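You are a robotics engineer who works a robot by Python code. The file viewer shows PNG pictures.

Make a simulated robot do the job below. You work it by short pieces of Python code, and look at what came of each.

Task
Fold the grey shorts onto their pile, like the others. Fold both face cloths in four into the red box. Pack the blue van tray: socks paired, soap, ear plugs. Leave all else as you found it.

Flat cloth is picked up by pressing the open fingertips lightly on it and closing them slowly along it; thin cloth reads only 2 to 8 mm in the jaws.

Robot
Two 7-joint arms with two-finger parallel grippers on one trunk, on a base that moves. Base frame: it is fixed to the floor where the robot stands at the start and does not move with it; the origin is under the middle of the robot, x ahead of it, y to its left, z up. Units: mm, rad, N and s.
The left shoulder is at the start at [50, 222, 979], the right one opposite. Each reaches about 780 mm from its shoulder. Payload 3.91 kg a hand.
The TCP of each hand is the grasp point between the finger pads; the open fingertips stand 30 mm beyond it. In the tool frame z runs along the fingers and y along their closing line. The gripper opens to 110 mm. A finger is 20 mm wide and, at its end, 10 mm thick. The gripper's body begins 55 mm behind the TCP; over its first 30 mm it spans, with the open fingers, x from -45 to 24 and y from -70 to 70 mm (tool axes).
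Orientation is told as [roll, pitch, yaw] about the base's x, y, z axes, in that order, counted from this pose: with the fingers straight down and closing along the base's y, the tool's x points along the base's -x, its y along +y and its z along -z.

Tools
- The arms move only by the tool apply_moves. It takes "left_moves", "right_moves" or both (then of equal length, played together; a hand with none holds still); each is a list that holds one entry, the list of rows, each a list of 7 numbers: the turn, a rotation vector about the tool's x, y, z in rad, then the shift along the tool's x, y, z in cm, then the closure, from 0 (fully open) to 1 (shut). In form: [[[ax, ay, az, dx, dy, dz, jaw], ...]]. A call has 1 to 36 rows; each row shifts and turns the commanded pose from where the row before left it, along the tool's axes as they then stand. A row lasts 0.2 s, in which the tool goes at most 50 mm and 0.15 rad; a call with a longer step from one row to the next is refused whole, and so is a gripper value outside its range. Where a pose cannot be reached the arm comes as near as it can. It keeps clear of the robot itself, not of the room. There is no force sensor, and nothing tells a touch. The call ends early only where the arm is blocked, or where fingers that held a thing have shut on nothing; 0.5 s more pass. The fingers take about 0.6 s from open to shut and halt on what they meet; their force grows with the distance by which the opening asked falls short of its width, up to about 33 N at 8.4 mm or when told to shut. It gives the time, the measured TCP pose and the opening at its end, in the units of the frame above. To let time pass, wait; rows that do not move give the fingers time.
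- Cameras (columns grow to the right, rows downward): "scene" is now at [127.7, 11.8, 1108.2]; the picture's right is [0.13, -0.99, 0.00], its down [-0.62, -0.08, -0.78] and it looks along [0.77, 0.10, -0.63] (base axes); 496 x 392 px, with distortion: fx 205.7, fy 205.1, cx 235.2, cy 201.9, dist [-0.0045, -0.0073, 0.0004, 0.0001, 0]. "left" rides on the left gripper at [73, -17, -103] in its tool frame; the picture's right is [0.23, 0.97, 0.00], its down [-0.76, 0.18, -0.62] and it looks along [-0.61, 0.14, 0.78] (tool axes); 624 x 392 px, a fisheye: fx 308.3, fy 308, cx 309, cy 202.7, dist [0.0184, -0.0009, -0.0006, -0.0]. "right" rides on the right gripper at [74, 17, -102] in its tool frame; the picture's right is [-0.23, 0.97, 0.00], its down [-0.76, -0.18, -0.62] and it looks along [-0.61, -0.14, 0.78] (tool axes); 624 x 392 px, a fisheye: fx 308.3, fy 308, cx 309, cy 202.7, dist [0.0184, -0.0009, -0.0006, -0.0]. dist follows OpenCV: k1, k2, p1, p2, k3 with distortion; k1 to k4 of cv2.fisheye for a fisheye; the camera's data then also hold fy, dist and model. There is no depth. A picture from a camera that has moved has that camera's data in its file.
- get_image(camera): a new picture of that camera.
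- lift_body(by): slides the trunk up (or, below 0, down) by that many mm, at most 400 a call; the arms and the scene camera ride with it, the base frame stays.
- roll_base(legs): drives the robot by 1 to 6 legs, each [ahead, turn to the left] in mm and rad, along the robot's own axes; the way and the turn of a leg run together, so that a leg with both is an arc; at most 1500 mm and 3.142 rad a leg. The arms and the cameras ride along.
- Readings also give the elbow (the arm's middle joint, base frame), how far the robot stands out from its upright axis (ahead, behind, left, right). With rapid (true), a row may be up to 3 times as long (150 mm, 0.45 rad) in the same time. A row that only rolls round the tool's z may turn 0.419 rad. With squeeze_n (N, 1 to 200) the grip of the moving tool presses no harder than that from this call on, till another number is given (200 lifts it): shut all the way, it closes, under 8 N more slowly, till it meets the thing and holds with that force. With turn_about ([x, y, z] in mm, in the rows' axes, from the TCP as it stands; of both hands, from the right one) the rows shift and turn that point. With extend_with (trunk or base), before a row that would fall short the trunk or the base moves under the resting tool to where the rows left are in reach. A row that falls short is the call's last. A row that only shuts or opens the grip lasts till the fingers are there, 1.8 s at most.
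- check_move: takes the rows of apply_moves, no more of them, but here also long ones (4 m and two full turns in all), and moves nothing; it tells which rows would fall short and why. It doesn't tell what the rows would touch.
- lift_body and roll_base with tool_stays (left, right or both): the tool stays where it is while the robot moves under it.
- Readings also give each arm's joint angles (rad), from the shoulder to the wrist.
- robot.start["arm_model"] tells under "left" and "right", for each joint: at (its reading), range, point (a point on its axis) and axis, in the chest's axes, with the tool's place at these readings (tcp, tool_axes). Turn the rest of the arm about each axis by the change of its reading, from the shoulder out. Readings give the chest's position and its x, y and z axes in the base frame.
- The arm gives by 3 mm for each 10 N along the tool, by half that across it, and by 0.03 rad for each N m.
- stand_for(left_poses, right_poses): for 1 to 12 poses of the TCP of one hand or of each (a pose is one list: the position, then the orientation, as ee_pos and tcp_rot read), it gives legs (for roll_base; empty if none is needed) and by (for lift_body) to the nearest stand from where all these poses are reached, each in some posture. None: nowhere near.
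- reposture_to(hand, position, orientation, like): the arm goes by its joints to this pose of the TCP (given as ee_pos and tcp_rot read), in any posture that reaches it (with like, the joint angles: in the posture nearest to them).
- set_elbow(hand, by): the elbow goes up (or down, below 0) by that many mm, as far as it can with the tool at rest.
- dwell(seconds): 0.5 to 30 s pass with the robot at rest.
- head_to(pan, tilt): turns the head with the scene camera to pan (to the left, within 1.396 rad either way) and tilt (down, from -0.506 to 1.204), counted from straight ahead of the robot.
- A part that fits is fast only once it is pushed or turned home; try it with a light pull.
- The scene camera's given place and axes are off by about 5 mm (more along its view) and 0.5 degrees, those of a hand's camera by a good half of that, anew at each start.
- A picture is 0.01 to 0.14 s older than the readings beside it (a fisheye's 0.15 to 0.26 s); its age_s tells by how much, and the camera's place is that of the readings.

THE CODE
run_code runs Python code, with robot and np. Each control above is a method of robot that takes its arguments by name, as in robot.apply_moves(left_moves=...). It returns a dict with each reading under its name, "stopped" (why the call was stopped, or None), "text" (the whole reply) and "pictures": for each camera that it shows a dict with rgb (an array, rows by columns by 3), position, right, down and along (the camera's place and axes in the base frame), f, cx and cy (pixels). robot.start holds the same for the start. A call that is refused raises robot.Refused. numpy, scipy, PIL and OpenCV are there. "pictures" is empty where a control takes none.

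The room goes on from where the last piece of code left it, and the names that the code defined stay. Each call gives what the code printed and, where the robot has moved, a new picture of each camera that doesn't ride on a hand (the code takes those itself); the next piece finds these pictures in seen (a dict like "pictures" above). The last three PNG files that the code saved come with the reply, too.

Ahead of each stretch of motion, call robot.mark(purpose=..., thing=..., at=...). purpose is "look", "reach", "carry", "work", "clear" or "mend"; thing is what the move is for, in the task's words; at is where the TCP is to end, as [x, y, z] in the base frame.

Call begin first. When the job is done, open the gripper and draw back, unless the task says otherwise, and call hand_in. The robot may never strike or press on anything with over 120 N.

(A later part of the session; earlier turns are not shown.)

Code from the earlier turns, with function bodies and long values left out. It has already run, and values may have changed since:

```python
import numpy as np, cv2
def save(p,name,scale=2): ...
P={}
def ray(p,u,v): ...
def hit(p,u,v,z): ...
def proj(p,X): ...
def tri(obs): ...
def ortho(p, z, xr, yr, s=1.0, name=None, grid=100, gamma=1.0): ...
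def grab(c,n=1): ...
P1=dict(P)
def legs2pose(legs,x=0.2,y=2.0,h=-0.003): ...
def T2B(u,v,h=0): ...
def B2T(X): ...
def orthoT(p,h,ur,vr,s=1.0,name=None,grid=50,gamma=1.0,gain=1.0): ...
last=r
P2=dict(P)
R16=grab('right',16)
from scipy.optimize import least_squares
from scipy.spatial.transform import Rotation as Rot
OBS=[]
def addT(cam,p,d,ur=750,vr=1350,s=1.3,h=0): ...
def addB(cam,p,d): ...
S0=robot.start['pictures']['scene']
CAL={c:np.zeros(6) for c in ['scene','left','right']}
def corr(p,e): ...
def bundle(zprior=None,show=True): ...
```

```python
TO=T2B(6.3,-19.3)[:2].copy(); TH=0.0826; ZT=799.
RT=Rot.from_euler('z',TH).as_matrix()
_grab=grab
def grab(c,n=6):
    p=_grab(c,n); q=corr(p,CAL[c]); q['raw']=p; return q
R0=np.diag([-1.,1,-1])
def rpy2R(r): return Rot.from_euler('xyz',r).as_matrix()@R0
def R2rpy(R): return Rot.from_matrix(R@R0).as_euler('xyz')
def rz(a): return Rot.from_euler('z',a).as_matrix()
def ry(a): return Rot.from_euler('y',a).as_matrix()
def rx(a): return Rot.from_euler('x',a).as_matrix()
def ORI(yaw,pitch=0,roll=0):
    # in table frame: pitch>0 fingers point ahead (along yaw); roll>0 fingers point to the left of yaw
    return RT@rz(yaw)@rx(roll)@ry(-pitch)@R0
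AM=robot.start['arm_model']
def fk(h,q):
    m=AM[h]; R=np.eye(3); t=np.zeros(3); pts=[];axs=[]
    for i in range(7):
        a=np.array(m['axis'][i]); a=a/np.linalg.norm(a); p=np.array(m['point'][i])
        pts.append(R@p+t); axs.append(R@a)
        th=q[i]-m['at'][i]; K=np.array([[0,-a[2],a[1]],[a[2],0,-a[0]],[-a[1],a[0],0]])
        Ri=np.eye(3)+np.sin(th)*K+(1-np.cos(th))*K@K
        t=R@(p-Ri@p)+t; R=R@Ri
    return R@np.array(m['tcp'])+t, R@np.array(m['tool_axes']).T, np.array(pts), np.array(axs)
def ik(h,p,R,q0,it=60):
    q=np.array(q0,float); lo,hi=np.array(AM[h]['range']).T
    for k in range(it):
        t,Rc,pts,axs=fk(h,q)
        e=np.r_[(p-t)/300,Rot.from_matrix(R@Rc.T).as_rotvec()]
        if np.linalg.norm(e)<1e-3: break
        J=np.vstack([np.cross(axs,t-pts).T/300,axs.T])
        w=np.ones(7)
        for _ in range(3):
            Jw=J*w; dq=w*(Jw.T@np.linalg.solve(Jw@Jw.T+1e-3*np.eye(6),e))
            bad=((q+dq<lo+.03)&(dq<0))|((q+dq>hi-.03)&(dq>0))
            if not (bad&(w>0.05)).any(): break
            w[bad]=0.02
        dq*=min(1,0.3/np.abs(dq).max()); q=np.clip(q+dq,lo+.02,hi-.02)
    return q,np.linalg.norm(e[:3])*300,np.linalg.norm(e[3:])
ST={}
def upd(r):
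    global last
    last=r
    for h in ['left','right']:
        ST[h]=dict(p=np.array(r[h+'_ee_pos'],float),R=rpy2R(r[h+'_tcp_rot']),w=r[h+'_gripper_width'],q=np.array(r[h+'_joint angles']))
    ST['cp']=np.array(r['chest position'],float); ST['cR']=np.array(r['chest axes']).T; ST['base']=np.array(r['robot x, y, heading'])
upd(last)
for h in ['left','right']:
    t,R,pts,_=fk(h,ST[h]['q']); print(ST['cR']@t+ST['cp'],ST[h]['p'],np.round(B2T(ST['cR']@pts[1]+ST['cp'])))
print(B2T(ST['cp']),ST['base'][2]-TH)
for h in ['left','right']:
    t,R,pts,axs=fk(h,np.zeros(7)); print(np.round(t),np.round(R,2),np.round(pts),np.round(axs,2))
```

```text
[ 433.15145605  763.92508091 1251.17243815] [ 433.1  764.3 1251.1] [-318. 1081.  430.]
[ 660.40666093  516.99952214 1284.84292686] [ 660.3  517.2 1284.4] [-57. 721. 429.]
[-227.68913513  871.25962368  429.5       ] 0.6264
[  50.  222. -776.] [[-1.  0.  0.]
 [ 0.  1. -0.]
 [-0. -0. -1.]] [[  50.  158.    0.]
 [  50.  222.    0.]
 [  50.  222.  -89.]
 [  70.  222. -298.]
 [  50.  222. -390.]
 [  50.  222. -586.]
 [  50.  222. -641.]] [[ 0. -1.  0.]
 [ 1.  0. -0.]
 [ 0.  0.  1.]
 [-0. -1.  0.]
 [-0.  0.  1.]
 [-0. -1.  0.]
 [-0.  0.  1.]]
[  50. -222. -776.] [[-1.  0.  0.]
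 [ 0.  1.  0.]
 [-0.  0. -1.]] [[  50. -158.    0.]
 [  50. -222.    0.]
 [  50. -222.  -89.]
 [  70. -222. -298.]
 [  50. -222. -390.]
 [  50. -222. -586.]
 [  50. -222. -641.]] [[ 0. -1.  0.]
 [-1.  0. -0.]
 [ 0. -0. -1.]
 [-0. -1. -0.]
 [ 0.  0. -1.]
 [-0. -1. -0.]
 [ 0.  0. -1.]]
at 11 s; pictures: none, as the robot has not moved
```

```python
from scipy.interpolate import PchipInterpolator
from scipy.spatial.transform import Slerp
CMD={}
def sync(hs=('left','right')):
    for h in hs: CMD[h]=dict(p=ST[h]['p'].copy(),R=ST[h]['R'].copy(),w=CMD.get(h,{}).get('w',110.))
sync()
def K(u,v,h,R,w=None):
    # key pose by the fingertips' middle, table frame
    return dict(p=T2B(u,v,h)-30*R[:,2],R=R,w=w)
def tip(k): return B2T(k['p']+30*k['R'][:,2])
def row(a,b):
    return list(map(float,np.r_[Rot.from_matrix(a['R'].T@b['R']).as_rotvec(),a['R'].T@(b['p']-a['p'])/10,np.clip(1-b['w']/110,0,1)]))
def fill(h,keys,start=None):
    ks=[dict(start or CMD[h])]
    for k in keys:
        k=dict(k) if k is not None else dict(ks[-1])
        if k.get('w') is None: k['w']=ks[-1]['w']
        ks.append(k)
    return ks
def plan(keys,step=42,astep=0.135,wstep=30,ease=(2,2),slow=None):
    KS={h:fill(h,k) for h,k in keys.items()}
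    n=len(next(iter(KS.values())))
    seg=[]
    for i in range(n-1):
        d=0.05
        for h,ks in KS.items():
            a,b=ks[i],ks[i+1]
            d=max(d,np.linalg.norm(b['p']-a['p'])/step,Rot.from_matrix(a['R'].T@b['R']).magnitude()/astep,abs(a['w']-b['w'])/wstep)
        seg.append(d*(slow[i] if slow else 1))
    s=np.r_[0,np.cumsum(seg)]
    F={}
    for h,ks in KS.items():
        F[h]=(PchipInterpolator(s,np.array([tip(k) for k in ks])),Slerp(s,Rot.from_matrix([k['R'] for k in ks])),np.array([k['w'] for k in ks]))
    N=max(1,int(np.ceil(s[-1]+(ease[0]+ease[1])/2*min(1,s[-1]/2))))
    while True:
        t=np.arange(N)+.5
        vel=np.minimum(1,np.minimum((t+.3)/(ease[0]+.3),(N-t+.3)/(ease[1]+.3)))
        ss=np.clip(np.cumsum(vel)/vel.sum()*s[-1],0,s[-1])
        out={};ok=True
        for h,(fp,fr,ws) in F.items():
            Rs=fr(ss).as_matrix(); ps=fp(ss); w=np.interp(ss,s,ws)
            poses=[KS[h][0]]+[K(*ps[i],Rs[i],w[i]) for i in range(N)]
            rows=[row(poses[i],poses[i+1]) for i in range(N)]
            if max(np.linalg.norm(r[3:6]) for r in rows)>4.95 or max(np.linalg.norm(r[:3]) for r in rows)>0.149: ok=False
            out[h]=(rows,poses[1:])
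        if ok: return out
        N+=1
def show():
    for h in ['left','right']:
        print(h,'tip',np.round(tip(ST[h]),1),'cmd',np.round(tip(CMD[h]),1),'ang err %.3f'%Rot.from_matrix(ST[h]['R'].T@CMD[h]['R']).magnitude(),'w',ST[h]['w'],'q',np.round(ST[h]['q'],2),'elb',np.round(B2T(last[h+'_elbow'])))
    print('chest',np.round(B2T(ST['cp'])),'hd %.3f'%(ST['base'][2]-TH),'t',last['time'])
def run(pl,quiet=False,**kw):
    N=len(next(iter(pl.values()))[0]); nch=int(np.ceil(N/36)); sz=int(np.ceil(N/nch))
    for i in range(0,N,sz):
        r=robot.apply_moves(**{h+'_moves':[pl[h][0][i:i+sz]] for h in pl},**kw); upd(r)
        for h in pl: CMD[h]=dict(pl[h][1][min(i+sz,N)-1])
        if r['stopped']:
            print('STOPPED',r['stopped']); print(r['text']); sync(pl.keys()); break
        extra=[l for l in r['text'].split('\n') if not l.startswith(('time','left_','right_','trunk travel','robot x','stands out','chest','head pan'))]
        if extra: print('NOTE',extra)
    if not quiet: print('rows',N); show()
    return r
def go(keys,quiet=False,kw={},**k): return run(plan(keys,**k),quiet,**kw)
def check(keys):
    a={}
    for h,k in keys.items():
        ks=fill(h,k); a[h+'_moves']=[[row(ks[i],ks[i+1]) for i in range(len(ks)-1)]]
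    r=robot.check_move(**a); print(r['text']); return r
def mark(purpose,thing,k): robot.mark(purpose=purpose,thing=thing,at=[float(round(x)) for x in (k['p'] if isinstance(k,dict) else k)])
VC=945.
Rf=ORI(0.85,0.66); 
def arc(a,r): return VC+r*np.cos(a), r*np.sin(a)+2
Lk=[K(48,1250,60,ORI(np.pi/2,-0.7),45),K(48,1250,0,ORI(np.pi/2,-0.7))]
Rk=[K(470,1120,60,Rf,45),K(470,1120,0,Rf)]
for a in np.linspace(0,np.pi,7)[1:]:
    Lk.append(K(70,*arc(a,295),ORI(np.pi/2,-0.7+0.2*a/np.pi),0)); Rk.append(K(455,*arc(a,160),Rf,0))
check(dict(left=Lk,right=Rk));
```

```text
left hand would fall short: row 7, 8 (row 7: joint 2 at its end (1 is at the shoulder); short by 64.0 mm and 0.0 rad; no clear posture reaches the last pose from here; with extend_with the robot looks for a place from which the rows are in reach)
right hand would fall short: row 2, 7, 8 (row 2: joint 7 at its end (1 is at the shoulder); short by 33.0 mm and 0.0 rad; another posture of the arm reaches the last pose; with extend_with the robot looks for a place from which the rows are in reach)
at 11 s; pictures: scene
```

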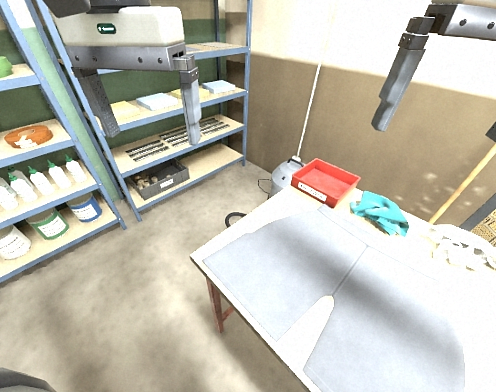

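```python
def stand_now(): 
    c=B2T(ST['cp']); return (c[0],c[1],ST['base'][2]-TH,c[2])
def virt(k,st):
    # pose k seen from stand st -> same pose relative to the present chest
    cp=T2B(st[0],st[1],st[3]); cR=rz(st[2]+TH); M=ST['cR']@cR.T
    return dict(p=M@(k['p']-cp)+ST['cp'],R=M@k['R'],w=k.get('w'))
def vcheck(keys,st,pre=None):
    ks={h:(pre[h] if pre else [])+[virt(k,st) for k in v] for h,v in keys.items()}
    return check(ks)
def iksim(h,keys,st,q0=None,verbose=True):
    cp=T2B(st[0],st[1],st[3]); cR=rz(st[2]+TH); q=ST[h]['q'].copy() if q0 is None else np.array(q0,float)
    t,R,_,_=fk(h,q); a=dict(p=t,R=R)
    for k in keys:
        b=dict(p=cR.T@(k['p']-cp),R=cR.T@k['R']); rv=Rot.from_matrix(a['R'].T@b['R']).as_rotvec()
        n=int(max(np.linalg.norm(rv)/.15,np.linalg.norm(b['p']-a['p'])/40))+1
        for i in range(1,n+1):
            q,ep,er=ik(h,a['p']+(b['p']-a['p'])*i/n,a['R']@Rot.from_rotvec(rv*i/n).as_matrix(),q)
        a=b; pts=fk(h,q)[2]
        if verbose: print(h[0],np.round(tip(k)),'err %.0f %.2f'%(ep,er),np.round(q,2),'reach %.0f'%np.linalg.norm(pts[5]-pts[1]),'elb',np.round(B2T(cR@pts[3]+cp)),'wr',np.round(B2T(cR@pts[5]+cp)))
    return q
def FLIP(R): return R@rz(np.pi)
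s0=stand_now(); print(s0)
Rf=FLIP(ORI(0.85,0.70))
Lk=[K(48,1250,60,ORI(np.pi/2,-0.7),45),K(48,1250,0,ORI(np.pi/2,-0.7))]
Rk=[K(470,1120,60,Rf,45),K(470,1120,0,Rf)]
for a in np.linspace(0,np.pi,7)[1:]:
    Lk.append(K(70,*arc(a,295),ORI(np.pi/2,-0.7+0.2*a/np.pi),0)); Rk.append(K(455,*arc(a,160),FLIP(ORI(0.85-0.35*a/np.pi,0.70)),0))
sA=(s0[0],s0[1],s0[2],370); sB=(s0[0],s0[1],0.1,370)
mid=dict(p=CMD['right']['p'],R=ORI(0.63+1.6),w=110); mid2=dict(p=CMD['right']['p'],R=ORI(0.63-1.6),w=110)
preL=dict(CMD['left'])
for m in (mid,mid2):
    print('--'); vcheck(dict(left=Lk[:5],right=Rk[:5]),sA,dict(left=[preL],right=[m])); vcheck(dict(left=Lk[4:],right=Rk[4:]),sB,dict(left=[preL],right=[m]))
ql=iksim('left',Lk[:5],sA); iksim('left',Lk[4:],sB,ql)
q0=ST['right']['q'].copy(); q0[6]+=np.pi
qr=iksim('right',Rk[:5],sA,q0); iksim('right',Rk[4:],sB,qr);
```

```text
(np.float64(-227.6891351275295), np.float64(871.259623679478), np.float64(0.6264), np.float64(429.5))
--
right hand would fall short: row 1, 2, 3, 4, 5, 6 (row 1: joint 6, 7 at its end (1 is at the shoulder); short by 1.0 mm and 0.506 rad; another posture of the arm reaches the last pose; with extend_with the robot looks for a place from which the rows are in reach)
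left hand would fall short: row 4, 5 (row 4: the arm would meet the other arm; short by 63.0 mm and 0.0 rad; another posture of the arm reaches the last pose; with extend_with the robot looks for a place from which the rows are in reach)
right hand would fall short: row 1, 2, 3, 4, 5 (row 1: joint 6, 7 at its end (1 is at the shoulder); short by 1.0 mm and 0.506 rad; another posture of the arm reaches the last pose; with extend_with the robot looks for a place from which the rows are in reach)
--
every row is in reach
left hand would fall short: row 5 (row 5: the arm would meet the robot's body; short by 130.0 mm and 0.017 rad; another posture of the arm reaches the last pose; with extend_with the robot looks for a place from which the rows are in reach)
l [  48. 1250.   60.] err 0 0.00 [ 1.56  0.63 -2.08  1.24  2.49 -1.24  1.21] reach 500 elb [-208. 1358.  358.] wr [  48. 1392.  228.]
l [  48. 1250.    0.] err 0 0.00 [ 1.42  0.56 -2.08  1.1   2.49 -1.2   1.11] reach 521 elb [-192. 1347.  322.] wr [  48. 1392.  168.]
l [  70. 1200.  150.] err 0 0.00 [ 1.78  0.6  -2.05  1.44  2.51 -1.23  1.46] reach 467 elb [-204. 1353.  413.] wr [  70. 1337.  322.]
l [  70. 1093.  257.] err 0 0.00 [ 2.03  0.51 -1.97  1.69  2.58 -1.15  1.82] reach 418 elb [-195. 1328.  483.] wr [  70. 1223.  435.]
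l [ 70. 945. 297.] err 0 0.00 [ 2.18  0.2  -1.86  1.77  2.65 -0.95  2.14] reach 403 elb [-142. 1257.  534.] wr [  70. 1069.  479.]
l [ 70. 945. 297.] err 0 0.00 [ 2.5   0.78 -2.18  2.24  2.52 -0.81  2.45] reach 292 elb [ -79. 1309.  542.] wr [  70. 1069.  479.]
l [ 70. 798. 257.] err 0 0.00 [ 2.42  0.19 -2.08  2.07  2.54 -0.47  2.71] reach 334 elb [  -2. 1157.  585.] wr [ 70. 916. 443.]
l [ 70. 690. 150.] err 0 0.00 [ 2.25 -0.32 -2.18  1.77  2.52 -0.25  2.83] reach 402 elb [  32. 1010.  535.] wr [ 70. 801. 339.]
l [ 70. 650.   2.] err 19 0.07 [ 1.57 -0.38 -2.21  1.34  1.9  -0.44  2.98] reach 483 elb [ 81. 999. 359.] wr [101. 764. 193.]
r [ 470. 1120.   60.] err 0 0.00 [ 1.53  0.43 -2.1   0.93 -1.56  0.45  0.44] reach 542 elb [231. 795. 349.] wr [ 376. 1013.  228.]
r [ 470. 1120.    0.] err 0 0.00 [ 1.37  0.35 -2.06  0.74 -1.5   0.37  0.31] reach 561 elb [219. 813. 304.] wr [ 376. 1013.  168.]
r [ 455. 1084.   82.] err 0 0.00 [ 1.7   0.55 -2.26  1.22 -1.8   0.44  0.83] reach 503 elb [238. 759. 390.] wr [355. 983. 250.]
r [ 455. 1025.  141.] err 0 0.00 [ 1.89  0.75 -2.29  1.47 -1.83  0.54  0.87] reach 462 elb [234. 695. 430.] wr [350. 930. 309.]
r [455. 945. 162.] err 0 0.00 [ 2.04  0.99 -2.35  1.66 -1.88  0.6   0.83] reach 426 elb [216. 620. 436.] wr [344. 856. 330.]
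r [455. 945. 162.] err 0 0.00 [ 1.69  0.14 -2.    0.94 -1.4   0.63  0.26] reach 541 elb [141. 662. 396.] wr [344. 856. 330.]
r [455. 865. 141.] err 0 0.00 [ 1.71  0.34 -2.07  1.14 -1.47  0.54  0.34] reach 515 elb [136. 600. 401.] wr [339. 783. 309.]
r [455. 806.  82.] err 0 0.00 [ 1.64  0.44 -2.15  1.17 -1.56  0.42  0.4 ] reach 511 elb [130. 572. 377.] wr [335. 731. 250.]
r [455. 785.   2.] err 0 0.00 [ 1.48  0.39 -2.21  1.03 -1.66  0.28  0.51] reach 529 elb [131. 584. 332.] wr [331. 717. 170.]
at 11 s; pictures: scene
```

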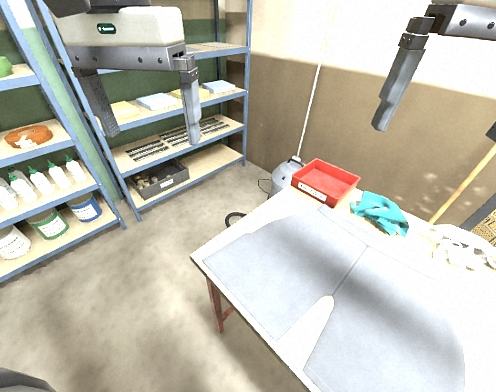

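```python
def foldkeys(te=0.55,fy=0.45,ft=0.72):
    Lk=[K(48,1250,60,ORI(-np.pi/2,0.65),45),K(48,1250,0,ORI(-np.pi/2,0.65))]
    Rk=[K(470,1120,60,Rf,45),K(470,1120,0,Rf)]
    for a in np.linspace(0,np.pi,7)[1:]:
        Lk.append(K(70,*arc(a,295),ORI(-np.pi/2,0.65+(te-0.65)*a/np.pi),0)); Rk.append(K(455,*arc(a,160),FLIP(ORI(0.85+(fy-0.85)*min(1,2*a/np.pi),ft)),0))
    return Lk,Rk
midL=dict(p=CMD['left']['p'],R=ORI(-0.5),w=110)
Lk,Rk=foldkeys()
vcheck(dict(left=Lk[:5],right=Rk[:5]),sA,dict(left=[midL],right=[mid2]))
for hd in [0.1,-0.05,-0.2]:
  for hh in [370,430]:
    for te in [0.35,0.65]:
        Lk,Rk=foldkeys(te); print('>>',hd,hh,te)
        vcheck(dict(left=Lk[4:],right=Rk[4:]),(s0[0],s0[1],hd,hh),dict(left=[midL],right=[mid2]))
```

```text
every row is in reach
>> 0.1 370 0.35
every row is in reach
>> 0.1 370 0.65
every row is in reach
>> 0.1 430 0.35
every row is in reach
>> 0.1 430 0.65
every row is in reach
>> -0.05 370 0.35
every row is in reach
>> -0.05 370 0.65
every row is in reach
>> -0.05 430 0.35
every row is in reach
>> -0.05 430 0.65
every row is in reach
>> -0.2 370 0.35
right hand would fall short: row 2, 3, 5 (row 2: joint 2 at its end (1 is at the shoulder); short by 22.0 mm and 0.052 rad; the last pose is in reach with the trunk moved by -50.0 mm; with extend_with the robot looks for a place from which the rows are in reach)
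>> -0.2 370 0.65
right hand would fall short: row 2, 3 (row 2: joint 2 at its end (1 is at the shoulder); short by 22.0 mm and 0.052 rad; the last pose is in reach with the trunk moved by -50.0 mm; with extend_with the robot looks for a place from which the rows are in reach)
>> -0.2 430 0.35
left hand would fall short: row 2, 4, 5 (row 2: joint 4 at its end (1 is at the shoulder); short by 5.0 mm and 0.017 rad; another posture of the arm reaches the last pose; with extend_with the robot looks for a place from which the rows are in reach)
right hand would fall short: row 2, 3, 4, 5 (row 2: joint 2 at its end (1 is at the shoulder); short by 33.0 mm and 0.07 rad; the last pose is in reach with the trunk moved by -100.0 mm; with extend_with the robot looks for a place from which the rows are in reach)
>> -0.2 430 0.65
left hand would fall short: row 2, 3 (row 2: joint 4 at its end (1 is at the shoulder); short by 13.0 mm and 0.052 rad; another posture of the arm reaches the last pose; with extend_with the robot looks for a place from which the rows are in reach)
right hand would fall short: row 2, 3, 5 (row 2: joint 2 at its end (1 is at the shoulder); short by 33.0 mm and 0.07 rad; the last pose is in reach with the trunk moved by -100.0 mm; with extend_with the robot looks for a place from which the rows are in reach)
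at 11 s; pictures: scene
```

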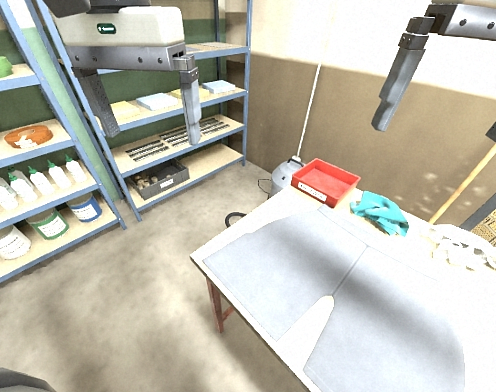

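```python
kL=K(50,1245,110,ORI(-np.pi/2,0.60),50); kR=K(455,1105,120,FLIP(ORI(0.85,0.68)),50)
mark("reach","the grey shorts' left edge",kR)
r=robot.lift_body(by=-60); upd(r); sync()
mL=dict(p=(CMD['left']['p']+kL['p'])/2,R=ORI(-0.5,0.25),w=80); mR=dict(p=(CMD['right']['p']+kR['p'])/2+[0,0,30],R=ORI(0.63-1.5,0,0.3),w=80)
check(dict(left=[mL,kL],right=[mR,kR]))
pl=plan(dict(left=[mL,kL],right=[mR,kR]),astep=0.148)
print(len(pl['left'][0]))
r=robot.check_move(left_moves=[pl['left'][0]],right_moves=[pl['right'][0]]); print(r['text'])
```

```text
every row is in reach
23
every row is in reach
at 12 s; pictures: scene
```

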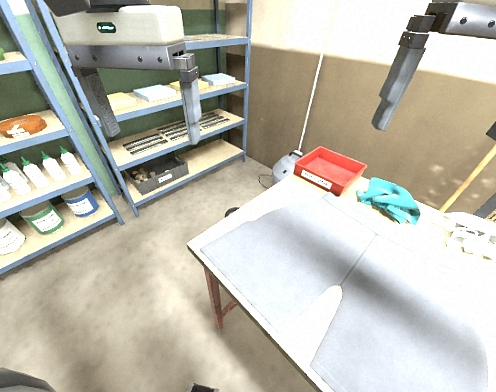

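```python
run(pl)
for c in ['scene','left','right']:
    P[c]=grab(c,6)
P3=dict(P)
save(P['left'],'left.png'); save(P['right'],'right.png')
orthoT(P['right'],2,(300,700),(950,1350),2.5,'o1.png');
```

```text
NOTE ["left joints allow a turn about the tool's z of: [1.396, -4.887]", "right joints allow a turn about the tool's z of: [2.443, -3.491]"]
rows 23
left tip [  49.7 1245.   109.5] cmd [  50. 1245.  110.] ang err 0.007 w 49.9 q [ 1.51  0.72 -1.74  1.4   2.18 -1.36 -1.65] elb [-232. 1366.  352.]
right tip [ 454.9 1104.5  119.1] cmd [ 455. 1105.  120.] ang err 0.007 w 50.2 q [ 1.71  0.53 -2.15  1.16 -1.6   0.54  0.56] elb [237. 765. 397.]
chest [-228.  871.  370.] hd 0.626 t 17.2
at 17 s; pictures: scene, left.png, right.png, o1.png
```

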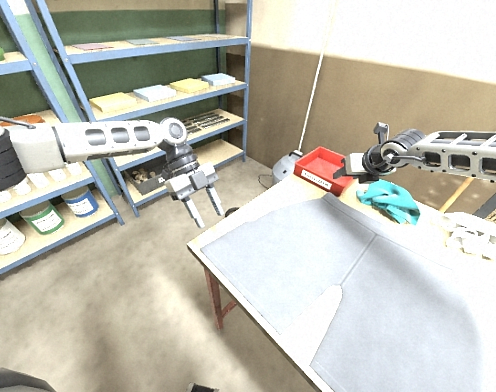

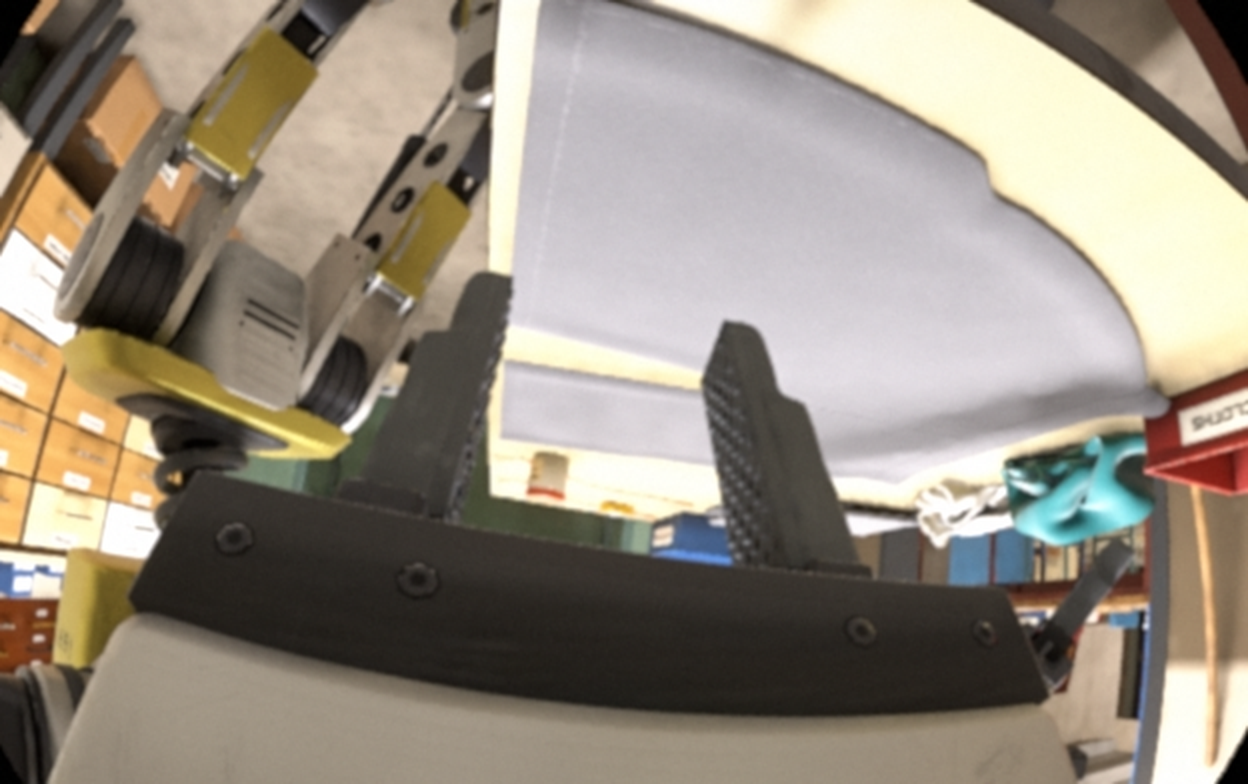

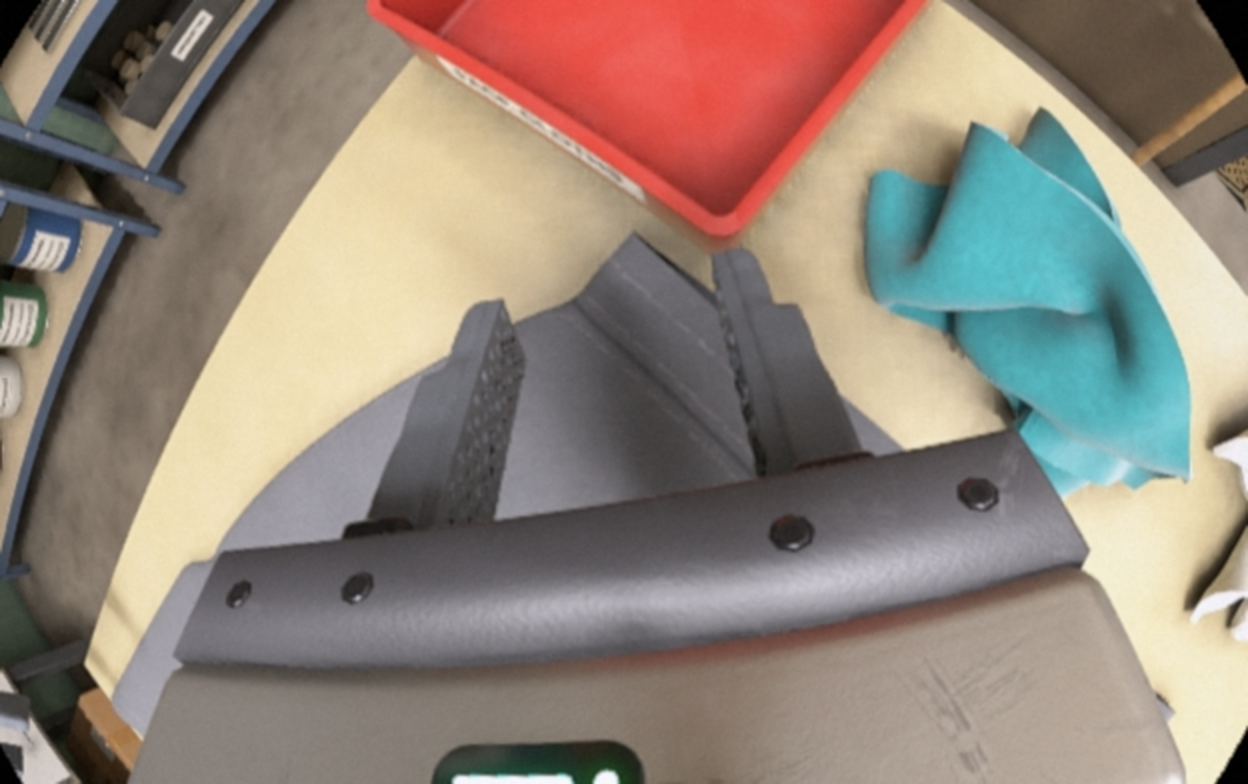

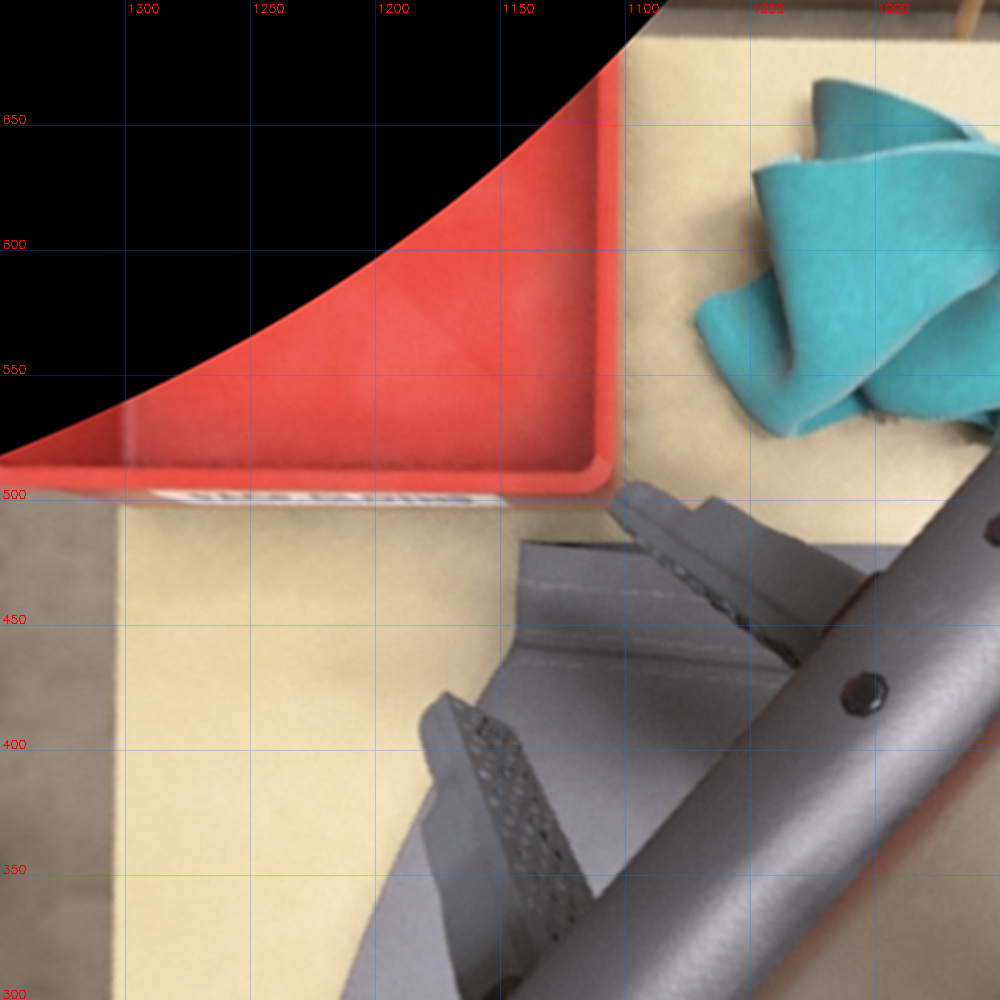

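```python
RL=ORI(-np.pi/2,0.60); RR=FLIP(ORI(0.85,0.68))
kL=K(48,1245,5,RL,46); kR=K(459,1119,5,RR,40)
mark("reach","the grey shorts' left edge",kR)
go(dict(left=[K(48,1245,35,RL,46),kL],right=[K(459,1119,35,RR,40),kR]),slow=[1,2],ease=(1,2))
for c in ['left','right']:
    P[c]=grab(c,4); save(P[c],c+'.png')
```

```text
NOTE ["left joints allow a turn about the tool's z of: [1.222, -5.061]", "right joints allow a turn about the tool's z of: [2.793, -3.316]"]
rows 5
left tip [  48.1 1244.7    9.3] cmd [  48. 1245.    5.] ang err 0.008 w 43.5 q [ 1.32  0.64 -1.77  1.23  2.13 -1.24 -1.8 ] elb [-216. 1353.  302.]
right tip [ 459.1 1119.     9.6] cmd [ 459. 1119.    5.] ang err 0.009 w 40.0 q [ 1.43  0.38 -2.11  0.84 -1.58  0.38  0.45] elb [223. 807. 318.]
chest [-229.  870.  369.] hd 0.626 t 18.8
at 19 s; pictures: scene, left.png, right.png
```

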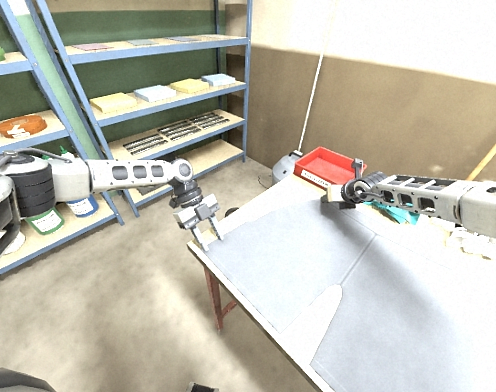

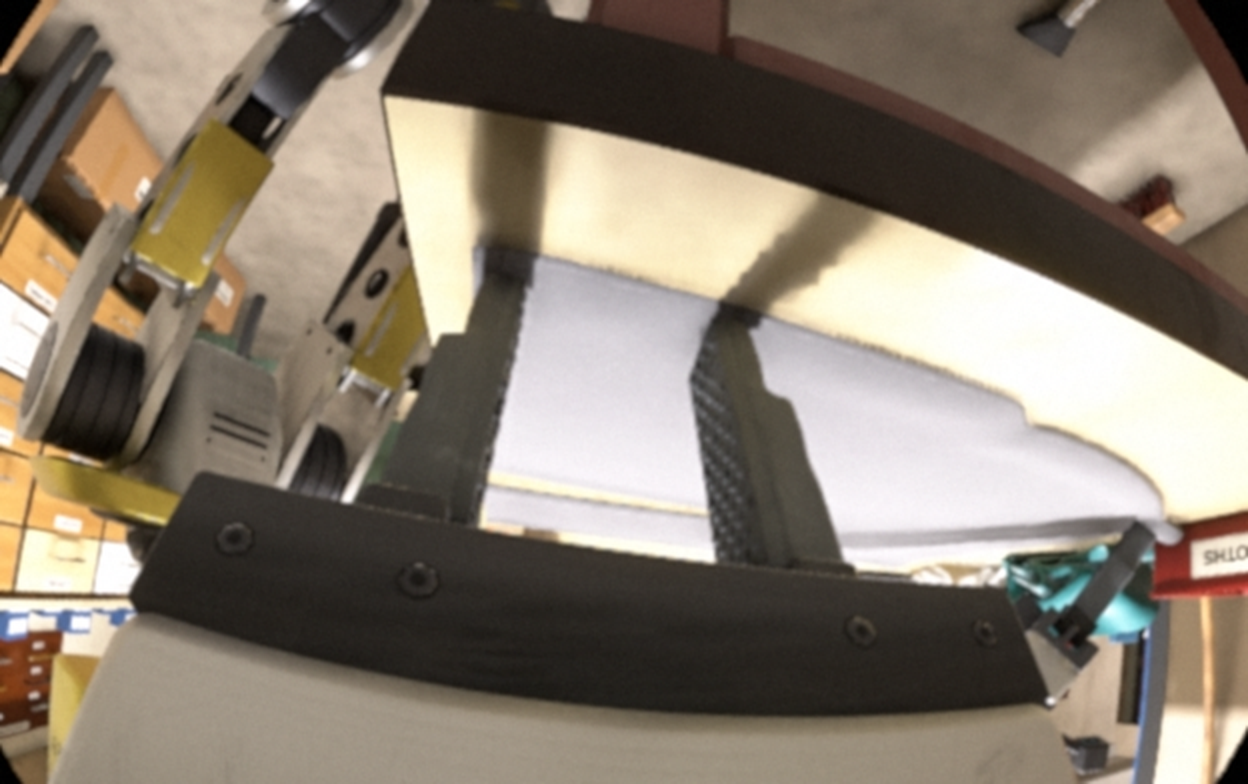

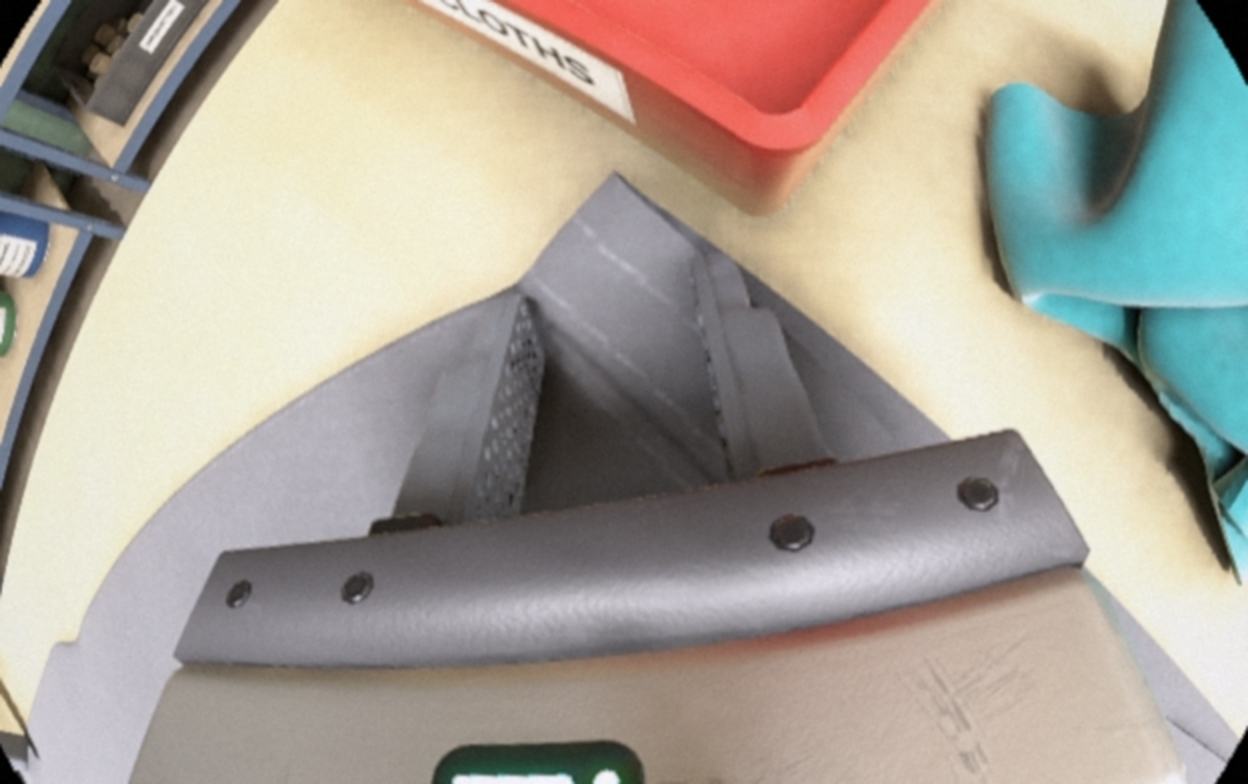

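```python
def lin(h,k,n,start=None):
    a=start or CMD[h]; k=dict(k); 
    if k.get('w') is None: k['w']=a['w']
    rv=Rot.from_matrix(a['R'].T@k['R']).as_rotvec()
    return [dict(p=a['p']+(k['p']-a['p'])*i/n,R=a['R']@Rot.from_rotvec(rv*i/n).as_matrix(),w=a['w']+(k['w']-a['w'])*i/n) for i in range(1,n+1)]
def poses2plan(d):
    out={}
    for h,ps in d.items():
        al=[CMD[h]]+ps; out[h]=([row(al[i],al[i+1]) for i in range(len(ps))],ps)
    return out
kL=K(68,1245,7,RL,0); kR=K(446,1104,7,RR,0)
mark("work","pinch the grey shorts' left edge",kR)
d={}
for h,k in (('left',kL),('right',kR)):
    ps=lin(h,k,7); 
    for p in ps: p['p'][2]=k['p'][2]
    d[h]=ps+[ps[-1]]*2
run(poses2plan(d))
for c in ['left','right']:
    P[c]=grab(c,4); save(P[c],c+'.png')
```

```text
NOTE ["left joints allow a turn about the tool's z of: [1.222, -5.061]", "right joints allow a turn about the tool's z of: [2.443, -3.665]"]
rows 9
left tip [  68.  1245.3    9.4] cmd [  68. 1245.    7.] ang err 0.003 w 3.2 q [ 1.31  0.56 -1.75  1.13  2.13 -1.27 -1.82] elb [-198. 1345.  299.]
right tip [ 446.2 1105.6   10.1] cmd [ 446. 1104.    7.] ang err 0.010 w 2.2 q [ 1.46  0.45 -2.14  1.   -1.76  0.37  0.64] elb [231. 787. 329.]
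chest [-229.  871.  370.] hd 0.626 t 20.7
at 21 s; pictures: scene, left.png, right.png
```

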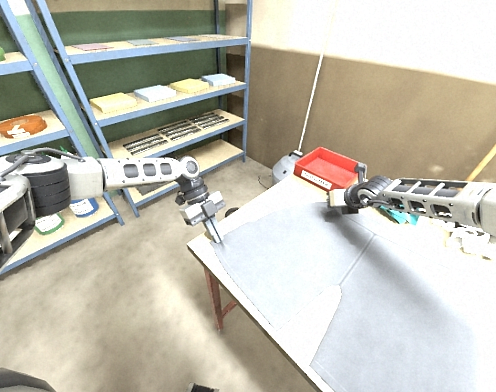

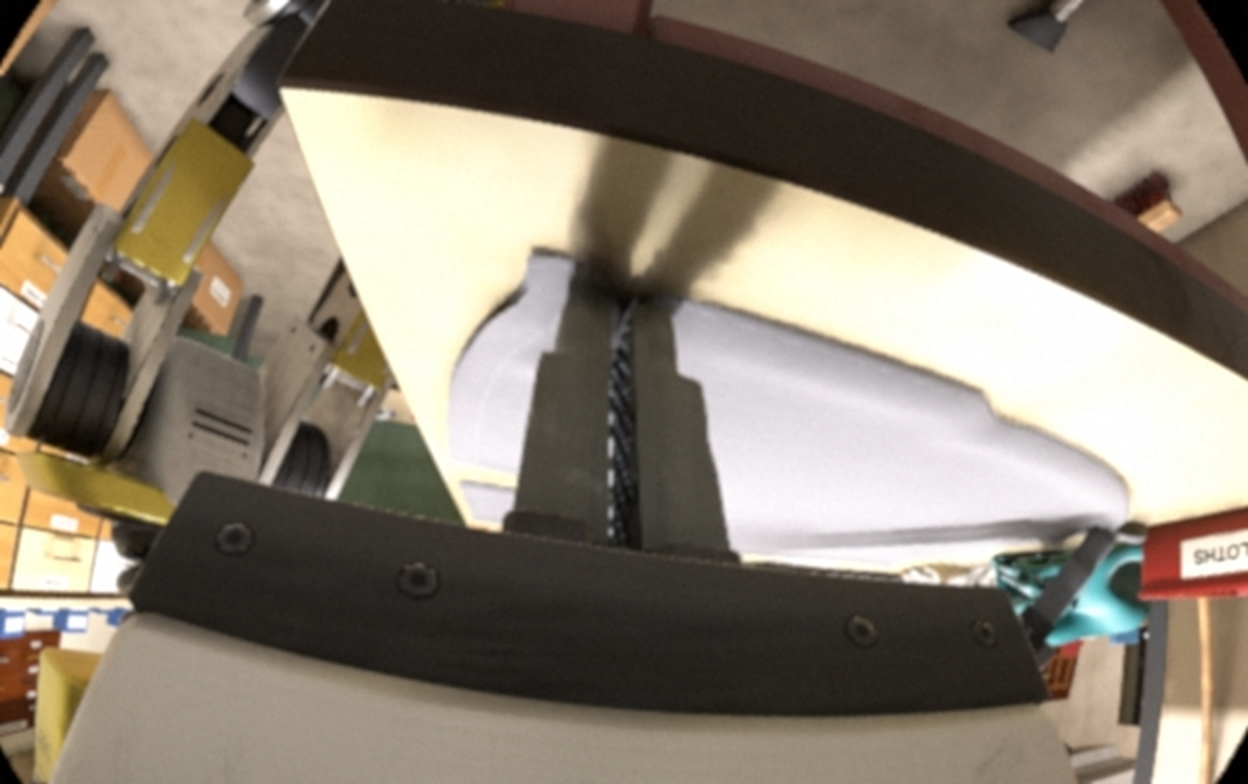

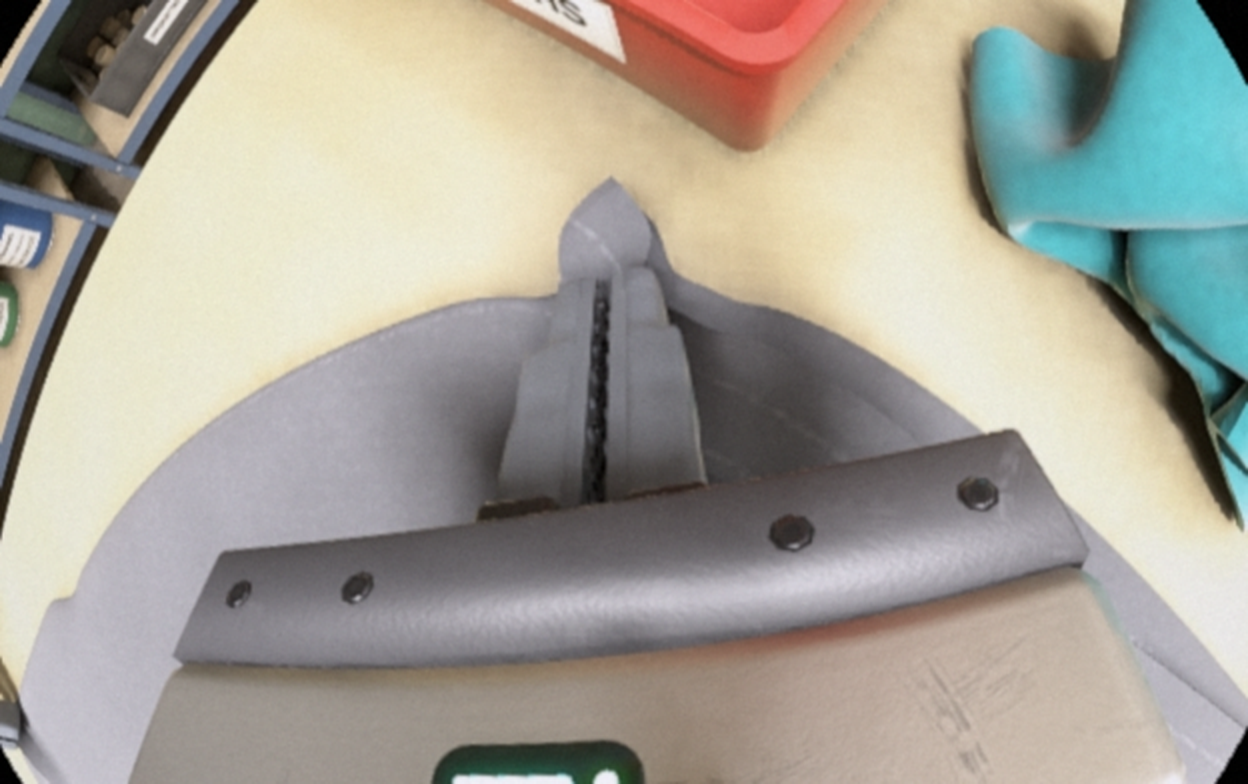

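```python
def arc2(a,r): return VC+r*np.cos(a), r*np.sin(a)+7*np.cos(a)**2
aa=np.linspace(0,np.pi/2,6)[1:]
Lk=[K(68,*arc2(a,296),ORI(-np.pi/2,0.60-0.1*a/1.57),0) for a in aa]
Rk=[K(448,*arc2(a,155),FLIP(ORI(0.85-0.3*a/1.57,0.68)),0) for a in aa]
mark("work","fold the grey shorts leg over leg",Rk[-1])
go(dict(left=Lk,right=Rk),step=36)
for c in ['scene','left','right']:
    P[c]=grab(c,4); save(P[c],c+'.png',3 if c=='scene' else 2)
```

```text
NOTE ["left joints allow a turn about the tool's z of: [2.443, -4.014]", "right joints allow a turn about the tool's z of: [2.094, -4.189]"]
rows 15
left tip [ 68.7 944.9 295.9] cmd [ 68. 945. 296.] ang err 0.003 w 3.2 q [ 1.97  0.19 -1.59  1.75  2.28 -1.17 -0.71] elb [-119. 1270.  485.]
right tip [447.6 944.6 153.7] cmd [448. 945. 155.] ang err 0.005 w 2.2 q [ 1.88  1.02 -2.13  1.7  -2.03  0.79  1.  ] elb [220. 619. 410.]
chest [-228.  871.  369.] hd 0.626 t 24.1
at 27 s; pictures: scene, scene.png, left.png, right.png
```

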